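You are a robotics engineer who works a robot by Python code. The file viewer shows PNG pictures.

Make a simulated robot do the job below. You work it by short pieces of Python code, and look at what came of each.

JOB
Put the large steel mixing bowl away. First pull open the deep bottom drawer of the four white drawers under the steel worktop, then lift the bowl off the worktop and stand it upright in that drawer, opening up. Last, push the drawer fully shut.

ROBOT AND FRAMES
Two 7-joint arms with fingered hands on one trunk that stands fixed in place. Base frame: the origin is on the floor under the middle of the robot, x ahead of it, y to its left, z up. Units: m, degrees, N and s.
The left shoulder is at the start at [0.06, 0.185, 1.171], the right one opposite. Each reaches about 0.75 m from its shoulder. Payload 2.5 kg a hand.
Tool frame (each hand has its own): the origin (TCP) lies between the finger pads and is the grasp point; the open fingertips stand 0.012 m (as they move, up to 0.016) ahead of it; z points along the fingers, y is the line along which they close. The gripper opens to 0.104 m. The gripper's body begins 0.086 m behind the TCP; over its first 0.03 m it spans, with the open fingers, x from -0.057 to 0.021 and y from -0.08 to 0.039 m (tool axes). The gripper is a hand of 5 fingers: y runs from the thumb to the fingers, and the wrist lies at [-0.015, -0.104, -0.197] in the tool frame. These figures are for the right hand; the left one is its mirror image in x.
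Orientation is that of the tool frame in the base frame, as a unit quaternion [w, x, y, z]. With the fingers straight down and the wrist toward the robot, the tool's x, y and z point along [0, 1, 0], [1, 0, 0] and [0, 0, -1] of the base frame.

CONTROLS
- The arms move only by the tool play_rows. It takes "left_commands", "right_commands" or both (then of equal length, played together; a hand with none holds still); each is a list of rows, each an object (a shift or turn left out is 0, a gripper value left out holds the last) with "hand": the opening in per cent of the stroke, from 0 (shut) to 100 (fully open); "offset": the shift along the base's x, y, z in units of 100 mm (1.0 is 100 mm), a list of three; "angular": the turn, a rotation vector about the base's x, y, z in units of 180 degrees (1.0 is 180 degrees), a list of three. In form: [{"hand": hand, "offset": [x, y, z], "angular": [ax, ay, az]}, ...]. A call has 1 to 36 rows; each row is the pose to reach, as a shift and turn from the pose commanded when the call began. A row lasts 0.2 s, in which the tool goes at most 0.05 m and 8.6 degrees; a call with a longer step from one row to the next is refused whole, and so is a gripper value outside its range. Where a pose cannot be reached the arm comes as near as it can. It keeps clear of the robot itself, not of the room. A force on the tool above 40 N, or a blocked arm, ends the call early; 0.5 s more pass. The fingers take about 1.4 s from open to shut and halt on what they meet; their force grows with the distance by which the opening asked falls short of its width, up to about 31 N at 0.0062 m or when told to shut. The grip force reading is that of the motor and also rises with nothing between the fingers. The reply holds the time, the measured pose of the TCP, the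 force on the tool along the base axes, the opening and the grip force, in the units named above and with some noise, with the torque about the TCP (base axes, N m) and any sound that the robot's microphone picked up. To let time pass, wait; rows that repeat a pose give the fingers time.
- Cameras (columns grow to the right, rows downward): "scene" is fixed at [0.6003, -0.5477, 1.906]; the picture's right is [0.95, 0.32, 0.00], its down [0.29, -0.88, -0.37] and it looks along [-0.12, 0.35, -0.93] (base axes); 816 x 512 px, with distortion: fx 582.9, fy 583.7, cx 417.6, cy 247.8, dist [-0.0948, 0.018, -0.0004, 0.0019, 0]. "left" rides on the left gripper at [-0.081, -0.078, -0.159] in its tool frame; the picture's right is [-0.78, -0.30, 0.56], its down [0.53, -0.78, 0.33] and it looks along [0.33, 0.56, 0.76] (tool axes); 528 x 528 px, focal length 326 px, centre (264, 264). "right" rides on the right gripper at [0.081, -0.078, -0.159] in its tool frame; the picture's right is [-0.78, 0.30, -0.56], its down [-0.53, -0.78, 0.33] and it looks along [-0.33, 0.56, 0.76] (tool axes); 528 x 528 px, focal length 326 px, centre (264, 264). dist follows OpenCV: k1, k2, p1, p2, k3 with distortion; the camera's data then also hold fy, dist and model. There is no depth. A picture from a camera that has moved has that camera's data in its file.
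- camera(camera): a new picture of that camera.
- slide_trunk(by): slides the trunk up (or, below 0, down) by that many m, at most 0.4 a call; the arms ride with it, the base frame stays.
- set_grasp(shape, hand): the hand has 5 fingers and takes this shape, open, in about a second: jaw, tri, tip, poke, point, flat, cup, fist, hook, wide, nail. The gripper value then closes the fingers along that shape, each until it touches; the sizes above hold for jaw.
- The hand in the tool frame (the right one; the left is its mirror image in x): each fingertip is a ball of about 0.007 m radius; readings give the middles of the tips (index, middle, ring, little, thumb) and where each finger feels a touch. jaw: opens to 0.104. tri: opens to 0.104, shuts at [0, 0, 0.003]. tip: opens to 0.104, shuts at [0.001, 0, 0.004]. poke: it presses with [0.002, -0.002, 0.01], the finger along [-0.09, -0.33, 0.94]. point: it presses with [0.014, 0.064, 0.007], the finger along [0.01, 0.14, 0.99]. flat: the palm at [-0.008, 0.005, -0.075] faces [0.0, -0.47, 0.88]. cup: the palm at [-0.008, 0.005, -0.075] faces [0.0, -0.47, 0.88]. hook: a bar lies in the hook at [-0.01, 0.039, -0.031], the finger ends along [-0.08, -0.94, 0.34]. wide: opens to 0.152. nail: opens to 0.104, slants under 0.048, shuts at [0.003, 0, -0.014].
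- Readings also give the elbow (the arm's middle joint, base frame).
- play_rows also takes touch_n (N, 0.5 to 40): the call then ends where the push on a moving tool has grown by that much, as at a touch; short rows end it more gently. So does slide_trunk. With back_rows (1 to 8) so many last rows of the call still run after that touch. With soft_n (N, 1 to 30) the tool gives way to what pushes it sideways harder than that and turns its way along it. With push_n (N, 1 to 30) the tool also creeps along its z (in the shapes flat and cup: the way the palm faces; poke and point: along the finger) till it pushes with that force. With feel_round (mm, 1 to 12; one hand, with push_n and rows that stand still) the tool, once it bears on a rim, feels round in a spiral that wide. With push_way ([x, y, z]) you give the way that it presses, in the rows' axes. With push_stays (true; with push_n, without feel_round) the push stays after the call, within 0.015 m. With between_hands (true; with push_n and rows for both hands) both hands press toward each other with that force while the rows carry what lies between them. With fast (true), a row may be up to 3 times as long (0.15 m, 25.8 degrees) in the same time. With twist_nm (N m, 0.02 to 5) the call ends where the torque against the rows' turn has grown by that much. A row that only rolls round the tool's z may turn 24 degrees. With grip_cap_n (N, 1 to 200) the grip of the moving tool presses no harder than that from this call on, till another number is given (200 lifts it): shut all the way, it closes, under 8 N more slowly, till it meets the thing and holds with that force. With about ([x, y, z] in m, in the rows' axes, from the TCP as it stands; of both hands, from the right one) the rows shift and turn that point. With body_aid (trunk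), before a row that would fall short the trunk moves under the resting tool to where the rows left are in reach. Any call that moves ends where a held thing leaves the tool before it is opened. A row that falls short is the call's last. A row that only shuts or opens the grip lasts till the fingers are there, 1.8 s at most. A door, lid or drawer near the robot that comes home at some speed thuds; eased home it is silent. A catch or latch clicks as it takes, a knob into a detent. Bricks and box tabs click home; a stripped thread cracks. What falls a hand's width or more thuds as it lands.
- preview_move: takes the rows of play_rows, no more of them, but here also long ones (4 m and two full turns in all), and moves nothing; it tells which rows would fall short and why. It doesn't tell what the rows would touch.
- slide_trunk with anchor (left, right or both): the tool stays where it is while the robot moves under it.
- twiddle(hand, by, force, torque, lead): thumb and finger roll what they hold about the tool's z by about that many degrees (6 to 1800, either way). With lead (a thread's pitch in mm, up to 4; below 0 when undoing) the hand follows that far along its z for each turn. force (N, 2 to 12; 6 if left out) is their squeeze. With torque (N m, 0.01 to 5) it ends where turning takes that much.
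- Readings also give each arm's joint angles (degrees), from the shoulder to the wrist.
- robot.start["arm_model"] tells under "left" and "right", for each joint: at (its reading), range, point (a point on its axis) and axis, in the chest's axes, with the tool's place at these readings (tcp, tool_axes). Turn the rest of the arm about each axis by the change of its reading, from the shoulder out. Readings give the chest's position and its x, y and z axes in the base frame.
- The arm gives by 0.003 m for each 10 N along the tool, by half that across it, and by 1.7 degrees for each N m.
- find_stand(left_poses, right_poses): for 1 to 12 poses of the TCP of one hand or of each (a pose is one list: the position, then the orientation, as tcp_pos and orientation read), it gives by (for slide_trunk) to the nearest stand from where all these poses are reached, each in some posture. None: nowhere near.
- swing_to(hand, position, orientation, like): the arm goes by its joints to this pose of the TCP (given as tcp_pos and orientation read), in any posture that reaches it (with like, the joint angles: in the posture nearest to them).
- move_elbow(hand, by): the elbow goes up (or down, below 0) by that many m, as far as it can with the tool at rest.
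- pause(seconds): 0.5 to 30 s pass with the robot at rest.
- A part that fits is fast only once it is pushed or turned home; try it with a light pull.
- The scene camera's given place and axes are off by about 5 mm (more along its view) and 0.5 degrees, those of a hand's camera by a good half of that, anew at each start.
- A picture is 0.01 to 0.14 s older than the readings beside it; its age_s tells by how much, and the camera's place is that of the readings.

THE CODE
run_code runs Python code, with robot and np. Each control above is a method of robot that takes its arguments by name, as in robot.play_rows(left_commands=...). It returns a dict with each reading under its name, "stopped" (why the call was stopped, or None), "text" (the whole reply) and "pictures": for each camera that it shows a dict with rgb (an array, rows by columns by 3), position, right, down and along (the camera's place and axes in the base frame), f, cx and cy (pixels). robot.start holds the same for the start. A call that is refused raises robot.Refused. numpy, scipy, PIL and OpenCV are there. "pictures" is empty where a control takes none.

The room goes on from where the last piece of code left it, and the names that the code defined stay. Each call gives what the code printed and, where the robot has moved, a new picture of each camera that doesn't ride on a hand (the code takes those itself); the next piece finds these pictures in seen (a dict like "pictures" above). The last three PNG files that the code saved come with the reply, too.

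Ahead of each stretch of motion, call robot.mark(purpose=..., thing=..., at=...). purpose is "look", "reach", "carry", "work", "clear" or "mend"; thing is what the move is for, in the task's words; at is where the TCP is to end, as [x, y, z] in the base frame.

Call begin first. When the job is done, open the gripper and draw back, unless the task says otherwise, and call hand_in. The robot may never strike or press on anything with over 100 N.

Request:
begin()

```text
The code runs in /workdir/runs/start0.
clock: 0.0
left_tcp_pos: [0.5048, -0.0196, 1.1569]
left_orientation: [-0.001, 0.706, 0.708, 0.0]
left_force: [-0.9, -0.4, 0.0]
left_ft_torque: [-0.03, 0.0, 0.01]
left_grip_width: 0.1037
left_grip_force: 0.0
left_shape: jaw
left_fingertips: [[-0.0052, 0.0578, 0.0028], [0.0107, 0.0595, 0.0037], [0.0279, 0.0591, 0.0002], [0.0423, 0.0572, -0.0187], [-0.0004, -0.0593, 0.0019]]
left_joint angles: [112.6, 12.4, -81.0, 80.2, 75.0, -93.2, 66.5]
left_elbow: [0.3052, 0.2234, 1.2752]
right_tcp_pos: [0.3685, -0.3796, 1.1417]
right_orientation: [0.0, 0.707, 0.707, 0.0]
right_force: [1.0, 0.2, -0.7]
right_ft_torque: [0.03, 0.0, -0.01]
right_grip_width: 0.1033
right_grip_force: 0.1
right_shape: jaw
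right_fingertips: [[0.0066, 0.0578, 0.0037], [-0.0107, 0.0585, 0.0036], [-0.0269, 0.059, 0.0005], [-0.0428, 0.0568, -0.0186], [-0.0002, -0.0588, 0.0019]]
right_joint angles: [47.6, 96.5, -12.5, 109.9, 95.3, -86.1, 18.4]
right_elbow: [0.0551, -0.4556, 1.2039]
trunk travel left (down, up): [-0.726, 0.124]
chest position: [0.0032, -0.0014, 1.1716]
chest axes: [[1.0, 0.0, -0.0032], [0.0, 1.0, 0.002], [0.0032, -0.002, 1.0]]
at 0 s; pictures: scene
```

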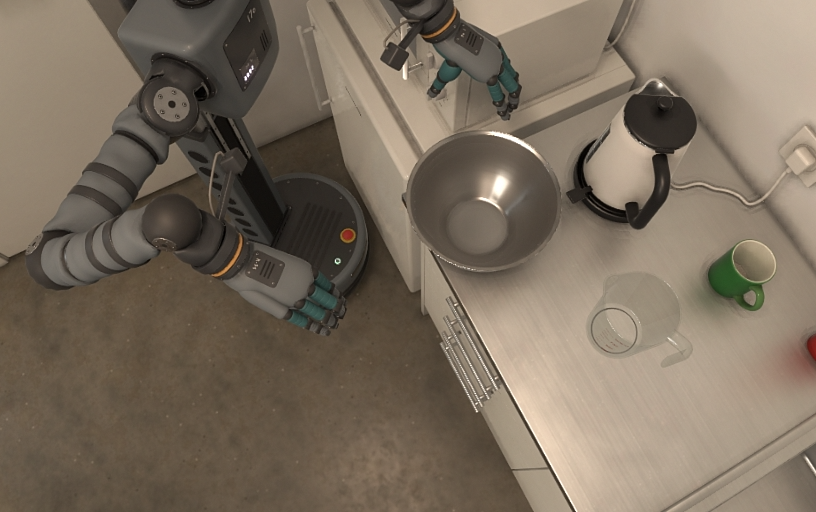

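```python
from PIL import Image
import json
print(robot.start.keys())
for k,v in robot.start.items():
    if k not in('pictures','text'): print(k,v)
P={}
for c in ['scene','left','right']:
    r=robot.camera(camera=c)
    p=r['pictures'][c]; P[c]=p
    print(c,{k:v for k,v in p.items() if k!='rgb'})
    im=Image.fromarray(p['rgb'])
    im.resize((im.width*2,im.height*2),Image.LANCZOS).save(f'{c}0.png')
```

```text
dict_keys(['stopped', 'text', 'clock', 'left_tcp_pos', 'left_orientation', 'left_force', 'left_ft_torque', 'left_grip_width', 'left_grip_force', 'left_shape', 'left_fingertips', 'left_joint angles', 'left_elbow', 'right_tcp_pos', 'right_orientation', 'right_force', 'right_ft_torque', 'right_grip_width', 'right_grip_force', 'right_shape', 'right_fingertips', 'right_joint angles', 'right_elbow', 'trunk travel left (down, up)', 'chest position', 'chest axes', 'pictures', 'arm_model'])
stopped None
clock 0.0
left_tcp_pos [0.5048, -0.0196, 1.1569]
left_orientation [-0.001, 0.706, 0.708, 0.0]
left_force [-0.9, -0.4, 0.0]
left_ft_torque [-0.03, 0.0, 0.01]
left_grip_width 0.1037
left_grip_force 0.0
left_shape jaw
left_fingertips [[-0.0052, 0.0578, 0.0028], [0.0107, 0.0595, 0.0037], [0.0279, 0.0591, 0.0002], [0.0423, 0.0572, -0.0187], [-0.0004, -0.0593, 0.0019]]
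left_joint angles [112.6, 12.4, -81.0, 80.2, 75.0, -93.2, 66.5]
left_elbow [0.3052, 0.2234, 1.2752]
right_tcp_pos [0.3685, -0.3796, 1.1417]
right_orientation [0.0, 0.707, 0.707, 0.0]
right_force [1.0, 0.2, -0.7]
right_ft_torque [0.03, 0.0, -0.01]
right_grip_width 0.1033
right_grip_force 0.1
right_shape jaw
right_fingertips [[0.0066, 0.0578, 0.0037], [-0.0107, 0.0585, 0.0036], [-0.0269, 0.059, 0.0005], [-0.0428, 0.0568, -0.0186], [-0.0002, -0.0588, 0.0019]]
right_joint angles [47.6, 96.5, -12.5, 109.9, 95.3, -86.1, 18.4]
right_elbow [0.0551, -0.4556, 1.2039]
trunk travel left (down, up) [-0.726, 0.124]
chest position [0.0032, -0.0014, 1.1716]
chest axes [[1.0, 0.0, -0.0032], [0.0, 1.0, 0.002], [0.0032, -0.002, 1.0]]
arm_model {'left': {'at': [112.57, 12.37, -80.98, 80.24, 75.02, -93.16, 66.47], 'range': [[-66.0, 170.0], [-23.0, 147.0], [-147.0, 147.0], [2.0, 144.0], [-164.0, 164.0], [-115.0, 115.0], [-172.0, 172.0]], 'point': [[0.0562, 0.1271, -0.0001], [0.0562, 0.1873, -0.0002], [0.1292, 0.2048, 0.0303], [0.3021, 0.2261, 0.1062], [0.3427, 0.1591, 0.1365], [0.3921, 0.0006, 0.1866], [0.4255, 0.0005, 0.1429]], 'axis': [[0.0, -1.0, 0.002], [-0.3868, 0.0018, 0.9222], [-0.9007, -0.215, -0.3774], [0.413, -0.155, -0.8974], [-0.2852, 0.9138, -0.2891], [-0.7287, -0.4027, -0.5539], [-0.6059, 0.0022, 0.7956]], 'slides': [False, False, False, False, False, False, False], 'tcp': [0.4976, -0.015, -0.01], 'tool_axes': [[-0.0016, 1.0, -0.004], [1.0, 0.0016, 0.0051], [0.0051, -0.004, -1.0]]}, 'right': {'at': [47.64, 96.46, -12.47, 109.92, 95.3, -86.11, 18.39], 'range': [[-66.0, 170.0], [-23.0, 147.0], [-147.0, 147.0], [2.0, 144.0], [-164.0, 164.0], [-115.0, 115.0], [-172.0, 172.0]], 'point': [[0.0562, -0.1225, 0.0004], [0.0562, -0.1827, 0.0005], [0.0495, -0.2631, 0.0068], [0.05, -0.4514,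 0.033], [0.1188, -0.4444, 0.0807], [0.2565, -0.3894, 0.1707], [0.2898, -0.3896, 0.1269]], 'axis': [[0.0, -1.0, 0.002], [-0.6713, -0.0015, -0.7412], [-0.0833, -0.9935, 0.0775], [-0.5741, 0.1114, 0.8112], [0.7942, 0.3167, 0.5186], [0.2513, -0.9482, 0.1942], [0.6058, -0.0024, -0.7956]], 'slides': [False, False, False, False, False, False, False], 'tcp': [0.3619, -0.375, -0.0261], 'tool_axes': [[-0.0003, 1.0, -0.0032], [1.0, 0.0003, 0.005], [0.005, -0.0032, -1.0]]}}
scene {'position': array([ 0.6003, -0.5477,  1.906 ]), 'right': array([0.9488, 0.3158, 0.    ]), 'down': array([ 0.294 , -0.8833, -0.3652]), 'along': array([-0.1153,  0.3465, -0.9309]), 'f': 582.9, 'cx': 417.6, 'cy': 247.8, 'fy': 583.7, 'dist': array([-0.0948,  0.018 , -0.0004,  0.0019,  0.    ]), 'model': 'radial', 'age_s': 0.099}
left {'position': array([ 0.4278, -0.1003,  1.3161]), 'right': array([-0.297 , -0.7766, -0.5557]), 'down': array([-0.7779,  0.5342, -0.3309]), 'along': array([ 0.5538,  0.3339, -0.7628]), 'f': 325.5, 'cx': 264.0, 'cy': 264.0, 'age_s': 0.099}
right {'position': array([ 0.2895, -0.2997,  1.3001]), 'right': array([ 0.2957, -0.7771,  0.5556]), 'down': array([-0.7771, -0.534 , -0.3333]), 'along': array([ 0.5557, -0.3331, -0.7617]), 'f': 325.5, 'cx': 264.0, 'cy': 264.0, 'age_s': 0.077}
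at 0 s; pictures: scene0.png, left0.png, right0.png
```

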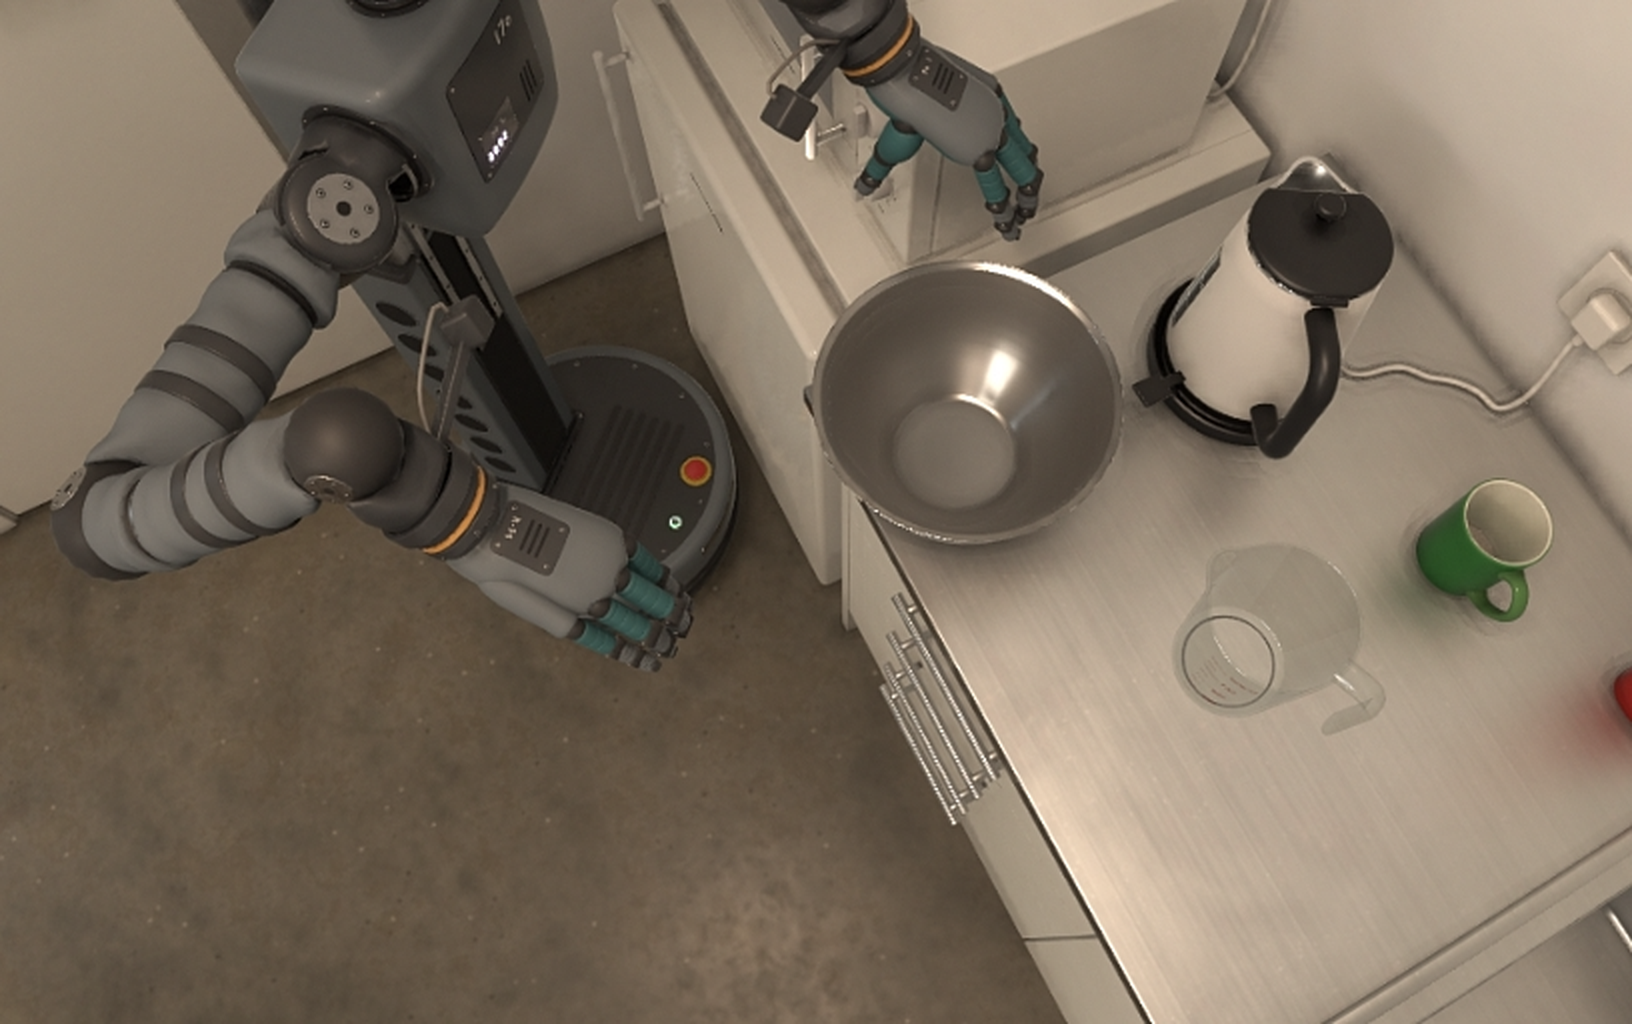

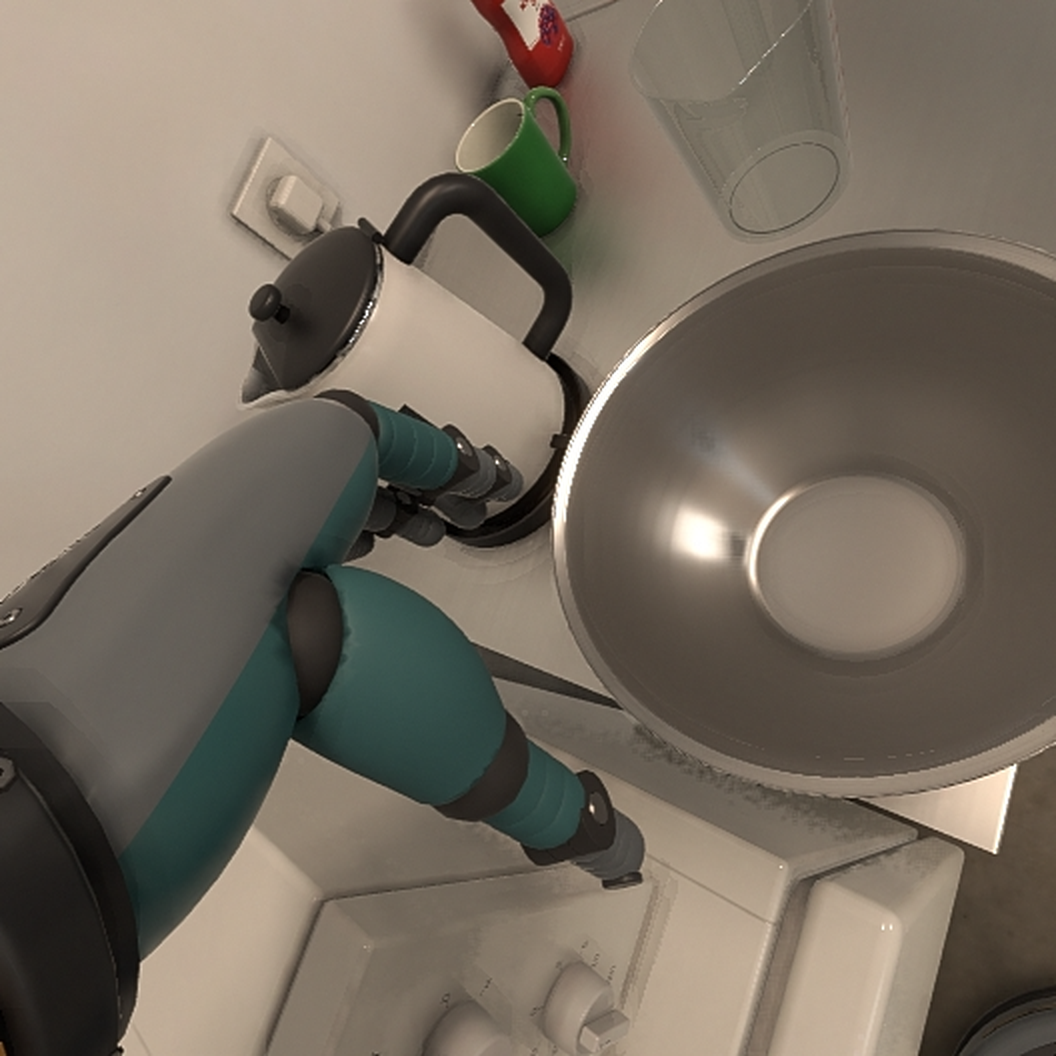

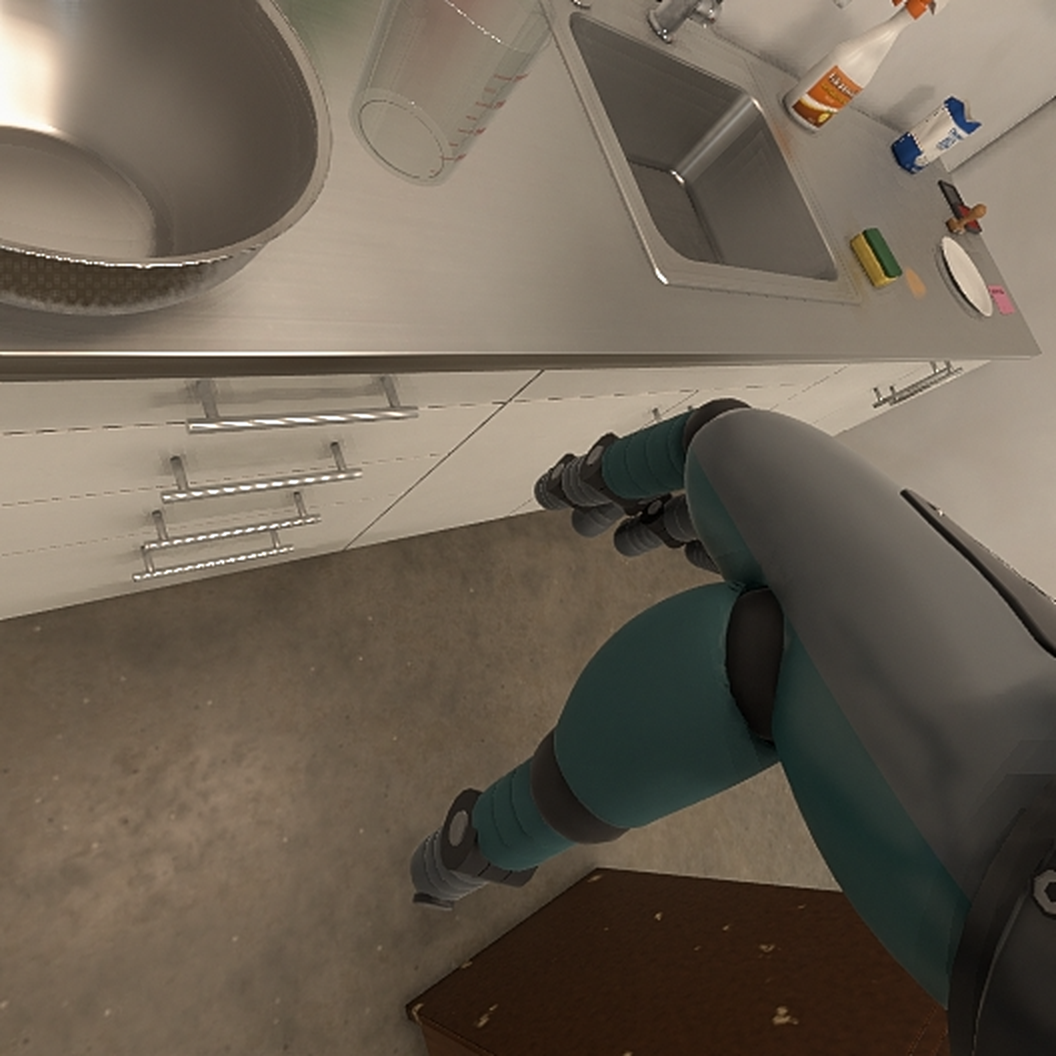

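```python
import cv2
from scipy.spatial.transform import Rotation as Rot
def ray(p,u,v):
    fx=p['f']; fy=p.get('fy',fx)
    if 'dist' in p and p['dist'] is not None:
        K=np.array([[fx,0,p['cx']],[0,fy,p['cy']],[0,0,1.]])
        x,y=cv2.undistortPoints(np.array([[[u,v]]],float),K,np.array(p['dist'],float))[0,0]
    else:
        x,y=(u-p['cx'])/fx,(v-p['cy'])/fy
    d=np.array(p['along'])+x*np.array(p['right'])+y*np.array(p['down'])
    return np.array(p['position']),d/np.linalg.norm(d)
def proj(p,X):
    X=np.atleast_2d(X)-np.array(p['position'])
    c=np.stack([X@p['right'],X@p['down'],X@p['along']],1)
    x=c[:,0]/c[:,2]; y=c[:,1]/c[:,2]
    fx=p['f']; fy=p.get('fy',fx)
    if 'dist' in p and p['dist'] is not None:
        k1,k2,p1,p2,k3=p['dist']; r2=x*x+y*y; g=1+k1*r2+k2*r2*r2+k3*r2**3
        x,y=x*g+2*p1*x*y+p2*(r2+2*x*x), y*g+p1*(r2+2*y*y)+2*p2*x*y
    return np.stack([fx*x+p['cx'],fy*y+p['cy']],1)
def tri(obs):
    A=np.zeros((3,3));b=np.zeros(3);R=[]
    for p,u,v in obs:
        o,d=ray(p,u,v);M=np.eye(3)-np.outer(d,d);A+=M;b+=M@o;R.append((o,M))
    X=np.linalg.solve(A,b)
    return X,[round(float(np.linalg.norm(M@(X-o))),4) for o,M in R]
def onz(p,u,v,z):
    o,d=ray(p,u,v);return o+d*(z-o[2])/d[2]
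def crop(p,box,s,name,grid=10):
    from PIL import ImageDraw
    im=Image.fromarray(p['rgb'] if isinstance(p,dict) else p).crop(box); im=im.resize((im.width*s,im.height*s),Image.BICUBIC)
    d=ImageDraw.Draw(im)
    if grid:
        for x in range((box[0]//grid+1)*grid,box[2],grid):
            X=(x-box[0]+.5)*s; d.line([(X,0),(X,8)],fill='yellow'); d.text((X+2,8),str(x),fill='yellow')
        for y in range((box[1]//grid+1)*grid,box[3],grid):
            Y=(y-box[1]+.5)*s; d.line([(0,Y),(8,Y)],fill='yellow'); d.text((10,Y-5),str(y),fill='yellow')
    im.save(name)
crop(P['scene'],(400,270,540,430),7,'a.png')
crop(P['right'],(50,165,290,315),6,'b.png')
```

```text
at 0 s; pictures: a.png, b.png
```

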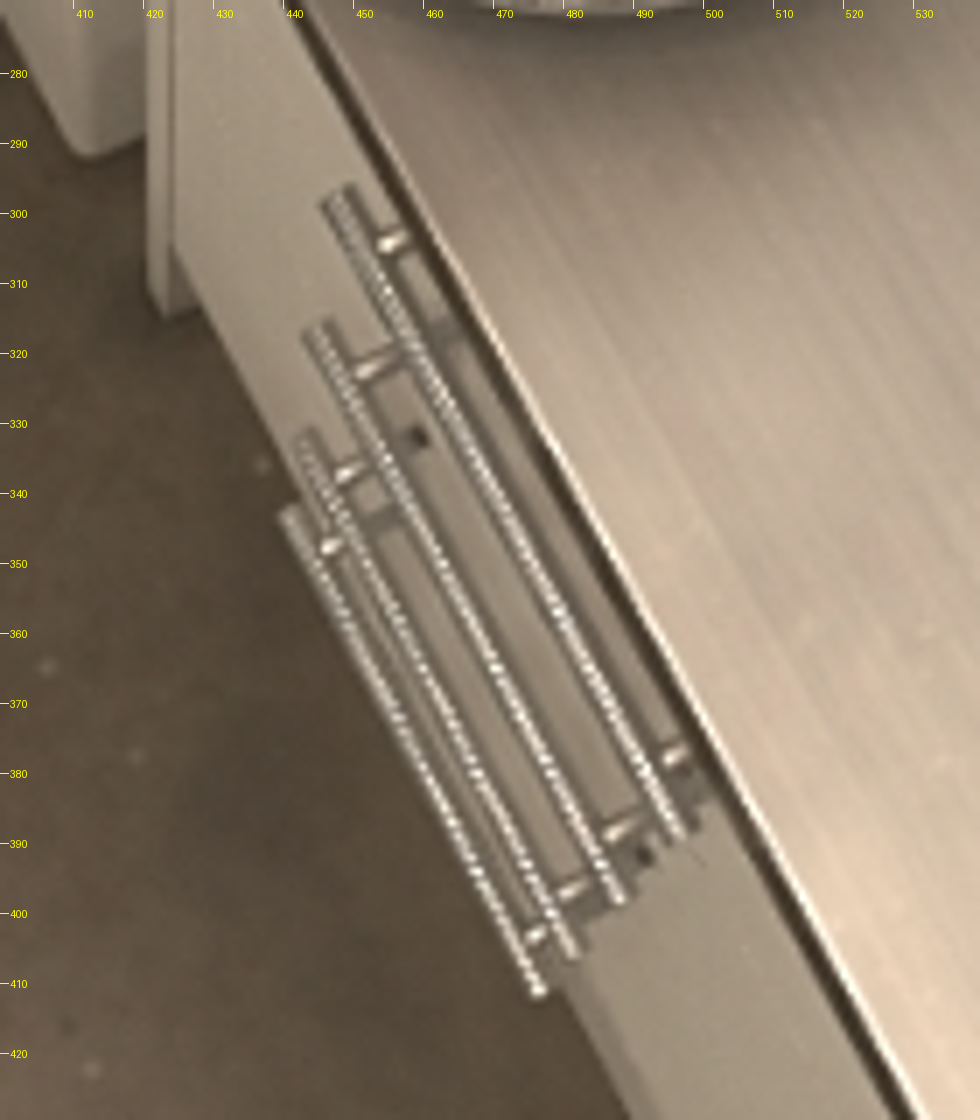

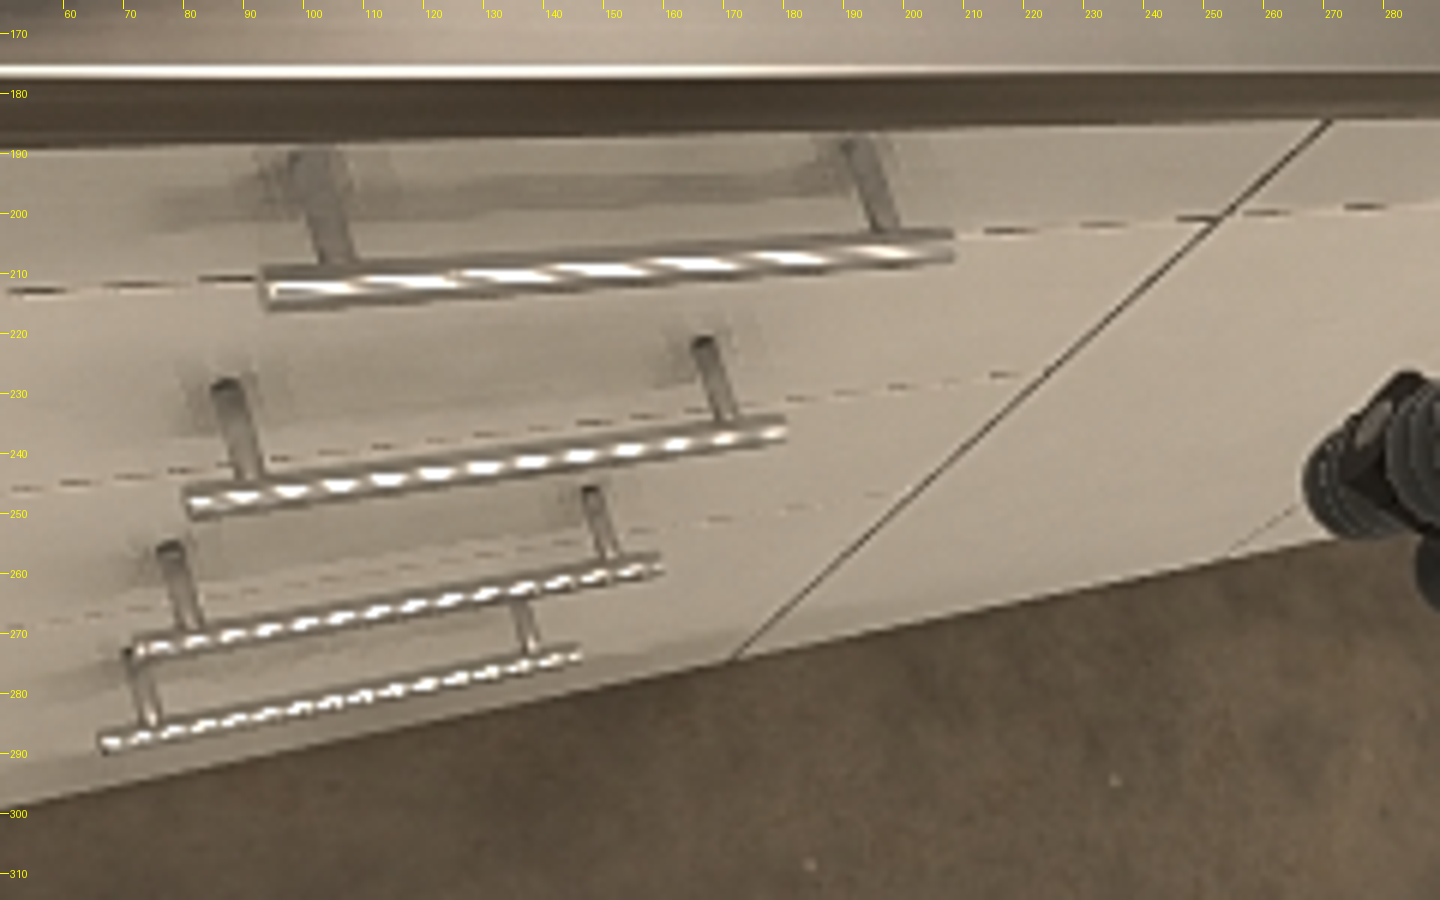

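```python
S,Rr,L=P['scene'],P['right'],P['left']
hs=[((447.2,297.0),(93.5,212.6),(497.6,388.8),(208.3,205.3)),
    ((444.7,315.7),(80.5,248.3),(488.5,398.7),(180.3,236)),
    ((442.3,331.3),(71.5,272.5),(481.6,406.3),(159.5,258.5)),
    ((440.3,342.2),(66,288.3),(476.8,411.6),(146.2,273.5))]
for a,b,c,d in hs:
    A=tri([(S,*a),(Rr,*b)]);B=tri([(S,*c),(Rr,*d)])
    print(np.round(A[0],4),A[1],np.round(B[0],4),B[1],np.linalg.norm(A[0]-B[0]),np.degrees(np.arctan2(*(A[0]-B[0])[[1,0]])))
crop(S,(390,115,580,290),6,'a.png')
crop(L,(260,100,528,440),4,'b.png',20)
crop(Rr,(0,0,280,200),5,'c.png',20)
```

```text
[ 0.5513 -0.2189  0.8014] [0.002, 0.002] [ 0.6933 -0.3614  0.8038] [0.0033, 0.0033] 0.20123064964922363 134.87709392355617
[ 0.552  -0.2171  0.6508] [0.0025, 0.0025] [ 0.6934 -0.3614  0.6552] [0.003, 0.003] 0.2020779763868805 134.43122810684767
[ 0.5526 -0.216   0.5004] [0.0019, 0.0019] [ 0.6942 -0.3606  0.5051] [0.0029, 0.0029] 0.2023892454248253 134.39322131635473
[ 0.5522 -0.2158  0.3734] [0.0019, 0.0019] [ 0.6945 -0.3606  0.3795] [0.0034, 0.0034] 0.2031521561640115 134.50052939895056
at 0 s; pictures: a.png, b.png, c.png
```

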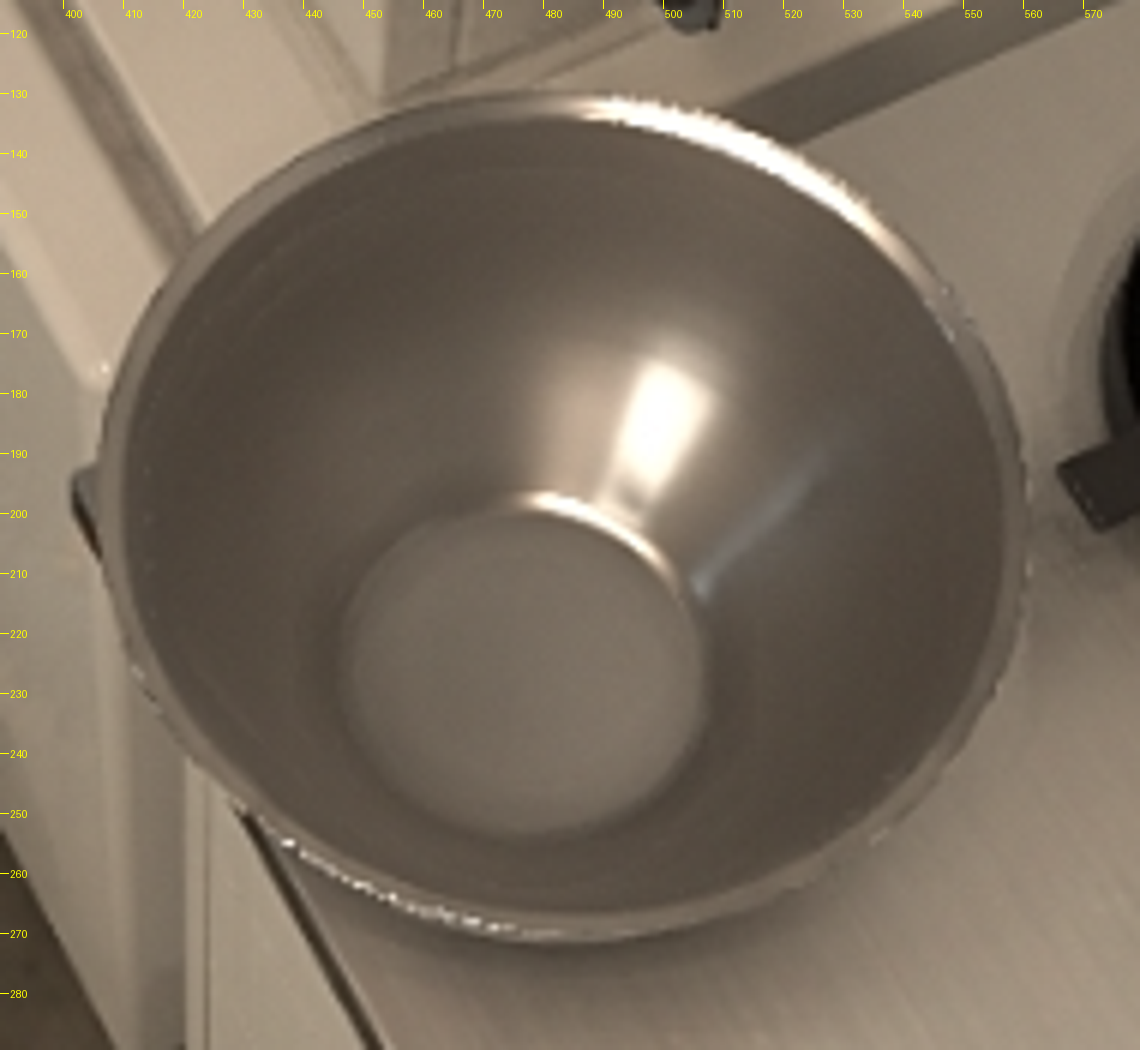

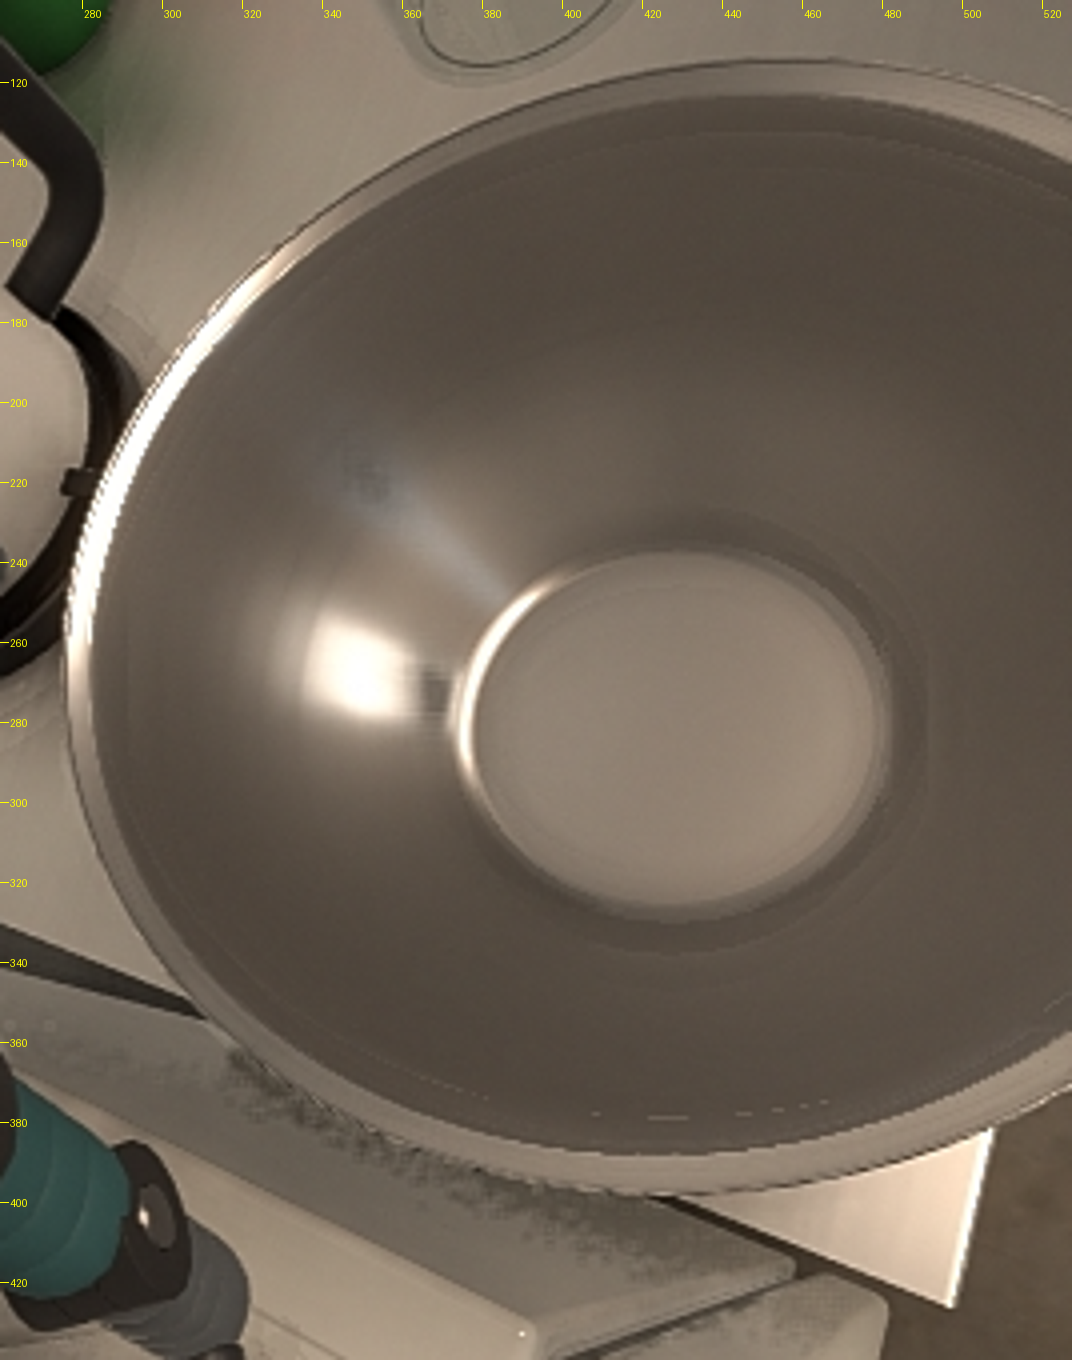

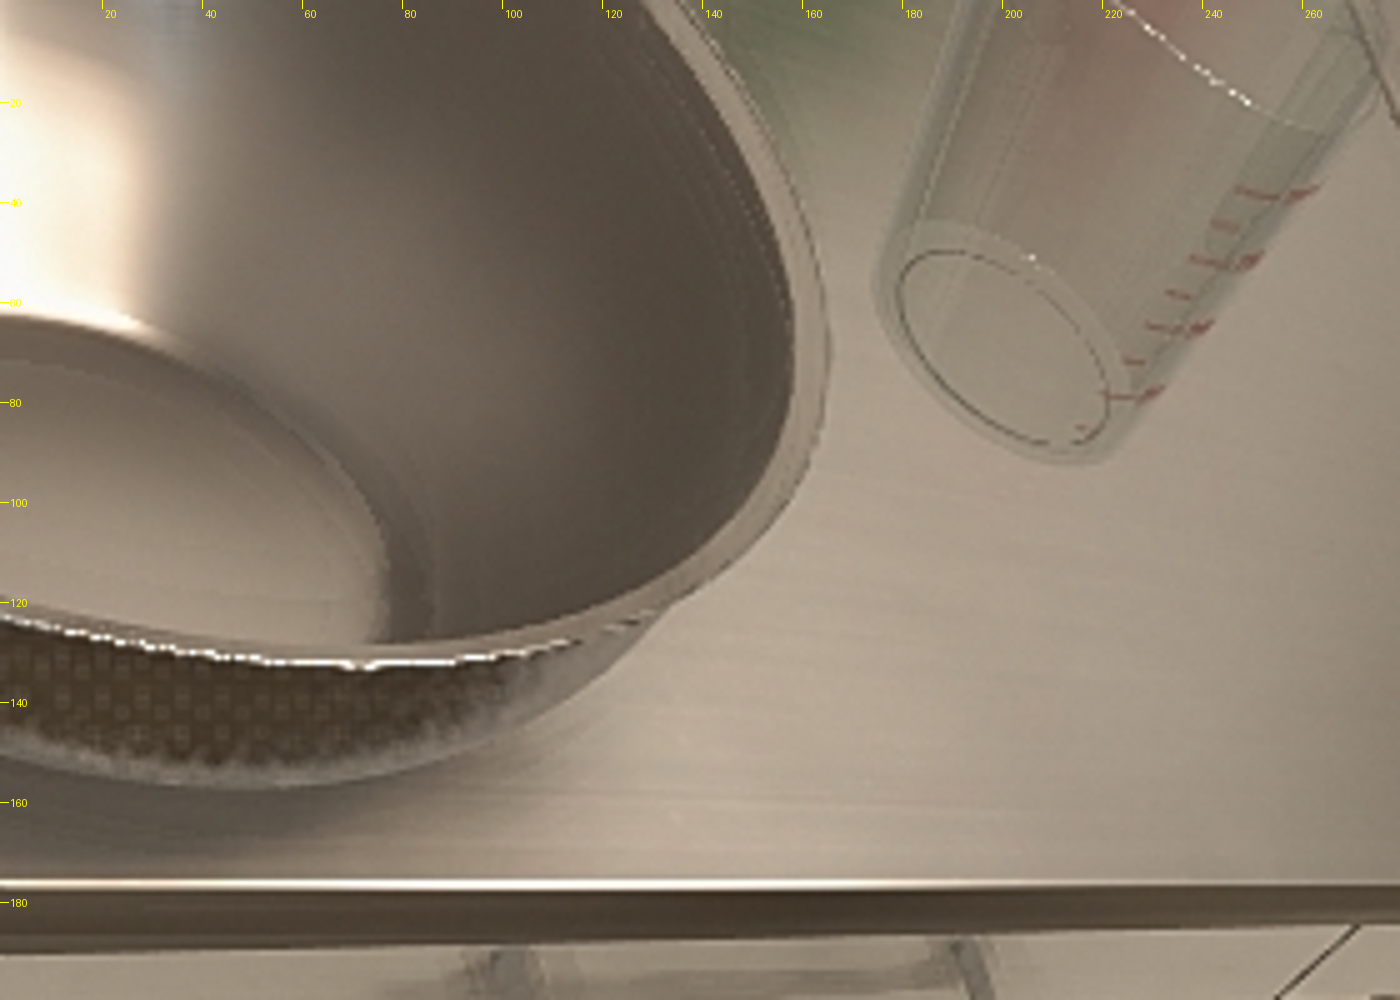

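```python
from scipy.optimize import least_squares
def cs(px,py): return (390+px/6-.5,115+py/6-.5)
def cl(px,py): return (260+px/4-.5,100+py/4-.5)
def cr(px,py): return (px/5-.5,py/5-.5)
rimS=[cs(*q) for q in [(540,90),(400,108),(220,210),(125,360),(98,490),(125,660),(230,805),(400,905),(580,942),(750,912),(900,820),(1000,685),(1030,520),(1000,380),(900,232),(750,130)]]
rimL=[cl(*q) for q in [(780,58),(600,80),(400,160),(250,275),(130,420),(64,640),(95,830),(205,1015),(400,1145),(660,1197),(900,1160),(1060,1090),(1000,92)]]
rimR=[cr(*q) for q in [(682,5),(770,130),(820,260),(831,360),(810,470),(740,560),(600,635),(450,665),(350,668),(200,655),(20,625)]]
def fit(obs,x0):
    def res(x):
        r=[]
        for p,pts in obs:
            for u,v in pts:
                X=onz(p,u,v,x[2]); r.append(np.hypot(X[0]-x[0],X[1]-x[1])-x[3])
        return r
    s=least_squares(res,x0); return s.x,np.round(s.fun,4)
print(fit([(S,rimS),(L,rimL),(Rr,rimR)],[.58,-.15,1,.13]))
print(fit([(L,rimL),(Rr,rimR)],[.58,-.15,1,.13]))
baseS=[cs(*q) for q in [(530,510),(420,545),(350,660),(400,785),(525,833),(650,785),(702,660),(650,555)]]
baseL=[cl(*q) for q in [(680,550),(550,598),(476,730),(540,860),(670,905),(820,850),(880,720),(810,590)]]
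baseR=[cr(*q) for q in [(10,350),(150,372),(290,440),(370,520),(388,600)]]
print(fit([(S,baseS),(L,baseL),(Rr,baseR)],[.58,-.15,.9,.05]))
print('corner',tri([(S,*cs(72,482)),(L,*cl(952,1305))]))
for z in (.88,.9,.92):
    print(z,[np.round(onz(S,*q,z),3) for q in [(445.5,270),(532,429),(578,510)]],[np.round(onz(Rr,*q,z),3) for q in [(0,176),(280,176),(520,177)]])
```

```text
(array([ 0.56746957, -0.10548121,  1.0359208 ,  0.13001798]), array([ 0.0034,  0.0037,  0.002 , -0.0014, -0.0019, -0.0005, -0.0012,
       -0.0025, -0.0012, -0.0013, -0.0015, -0.0002,  0.0005,  0.0016,
        0.0031,  0.0044,  0.0026,  0.0027,  0.0015, -0.0008,  0.0002,
       -0.0022, -0.0051, -0.0037, -0.003 , -0.0021, -0.0017, -0.0014,
        0.0019, -0.003 , -0.0014, -0.0016, -0.0014,  0.    ,  0.0005,
        0.0013,  0.002 ,  0.0022,  0.0021,  0.0032]))
(array([ 0.56869554, -0.10724486,  1.034059  ,  0.12966768]), array([ 0.0023,  0.0027,  0.0021,  0.0004,  0.0021,  0.0004, -0.0022,
       -0.0008, -0.0004,  0.0001, -0.0001, -0.0001,  0.0013, -0.0021,
       -0.0013, -0.0023, -0.0026, -0.0017, -0.0014, -0.0006,  0.0003,
        0.0006,  0.0009,  0.0024]))
(array([ 0.56776132, -0.10645673,  0.91193832,  0.05352619]), array([ 0.006 ,  0.0019, -0.0008, -0.0027, -0.0037, -0.0018,  0.0042,
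        0.0076,  0.0043,  0.0008, -0.0017, -0.0031, -0.0023, -0.0005,
        0.002 ,  0.0042, -0.0061, -0.0063, -0.0031,  0.0004,  0.0006]))
corner (array([ 0.41448581, -0.08741532,  0.91707101]), [0.0005, 0.0005])
0.88 [array([ 0.537, -0.191,  0.88 ]), array([ 0.763, -0.419,  0.88 ]), array([ 0.869, -0.521,  0.88 ])] [array([ 0.486, -0.134,  0.88 ]), array([ 0.798, -0.448,  0.88 ]), array([ 2.065, -1.729,  0.88 ])]
0.9 [array([ 0.538, -0.198,  0.9  ]), array([ 0.759, -0.421,  0.9  ]), array([ 0.864, -0.522,  0.9  ])] [array([ 0.477, -0.142,  0.9  ]), array([ 0.774, -0.441,  0.9  ]), array([ 1.981, -1.661,  0.9  ])]
0.92 [array([ 0.539, -0.205,  0.92 ]), array([ 0.756, -0.424,  0.92 ]), array([ 0.858, -0.522,  0.92 ])] [array([ 0.468, -0.15 ,  0.92 ]), array([ 0.75 , -0.434,  0.92 ]), array([ 1.896, -1.593,  0.92 ])]
at 0 s; pictures: none, as the robot has not moved
```

```python
ang=np.radians(-45.3)
T=np.array([np.cos(ang),np.sin(ang),0]); N=np.array([np.sin(ang),-np.cos(ang),0]); Z=np.array([0,0,1.])
print(T,N)
def cab(X): X=np.array(X); return np.round([X@T,X@N,X[2]],3)
def W(t,n,z): return t*T+n*N+z*Z
print('handle',cab([.623,-.288,.376]),'corner',cab([.4145,-.0874,.917]),'bowl',cab([.568,-.106,1.035]))
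print('Lsh',cab([.06,.185,1.17]),'Rsh',cab([.06,-.185,1.17]))
X=tri([(S,406.5,176),(L,444,463)]);print('door corner',X,cab(X[0]))
crop(S,(270,0,520,190),5,'a.png')
crop(S,(240,120,460,340),5,'b.png')
crop(L,(100,300,528,528),3,'c.png',20)
```

```text
[ 0.7033947  -0.71079947  0.        ] [-0.71079947 -0.7033947   0.        ]
handle [ 0.643 -0.24   0.376] corner [ 0.354 -0.233  0.917] bowl [ 0.475 -0.329  1.035]
Lsh [-0.089 -0.173  1.17 ] Rsh [0.174 0.087 1.17 ]
door corner (array([ 0.3981678 , -0.01651404,  0.85753265]), [0.0015, 0.0015]) [ 0.292 -0.271  0.858]
at 0 s; pictures: a.png, b.png, c.png
```

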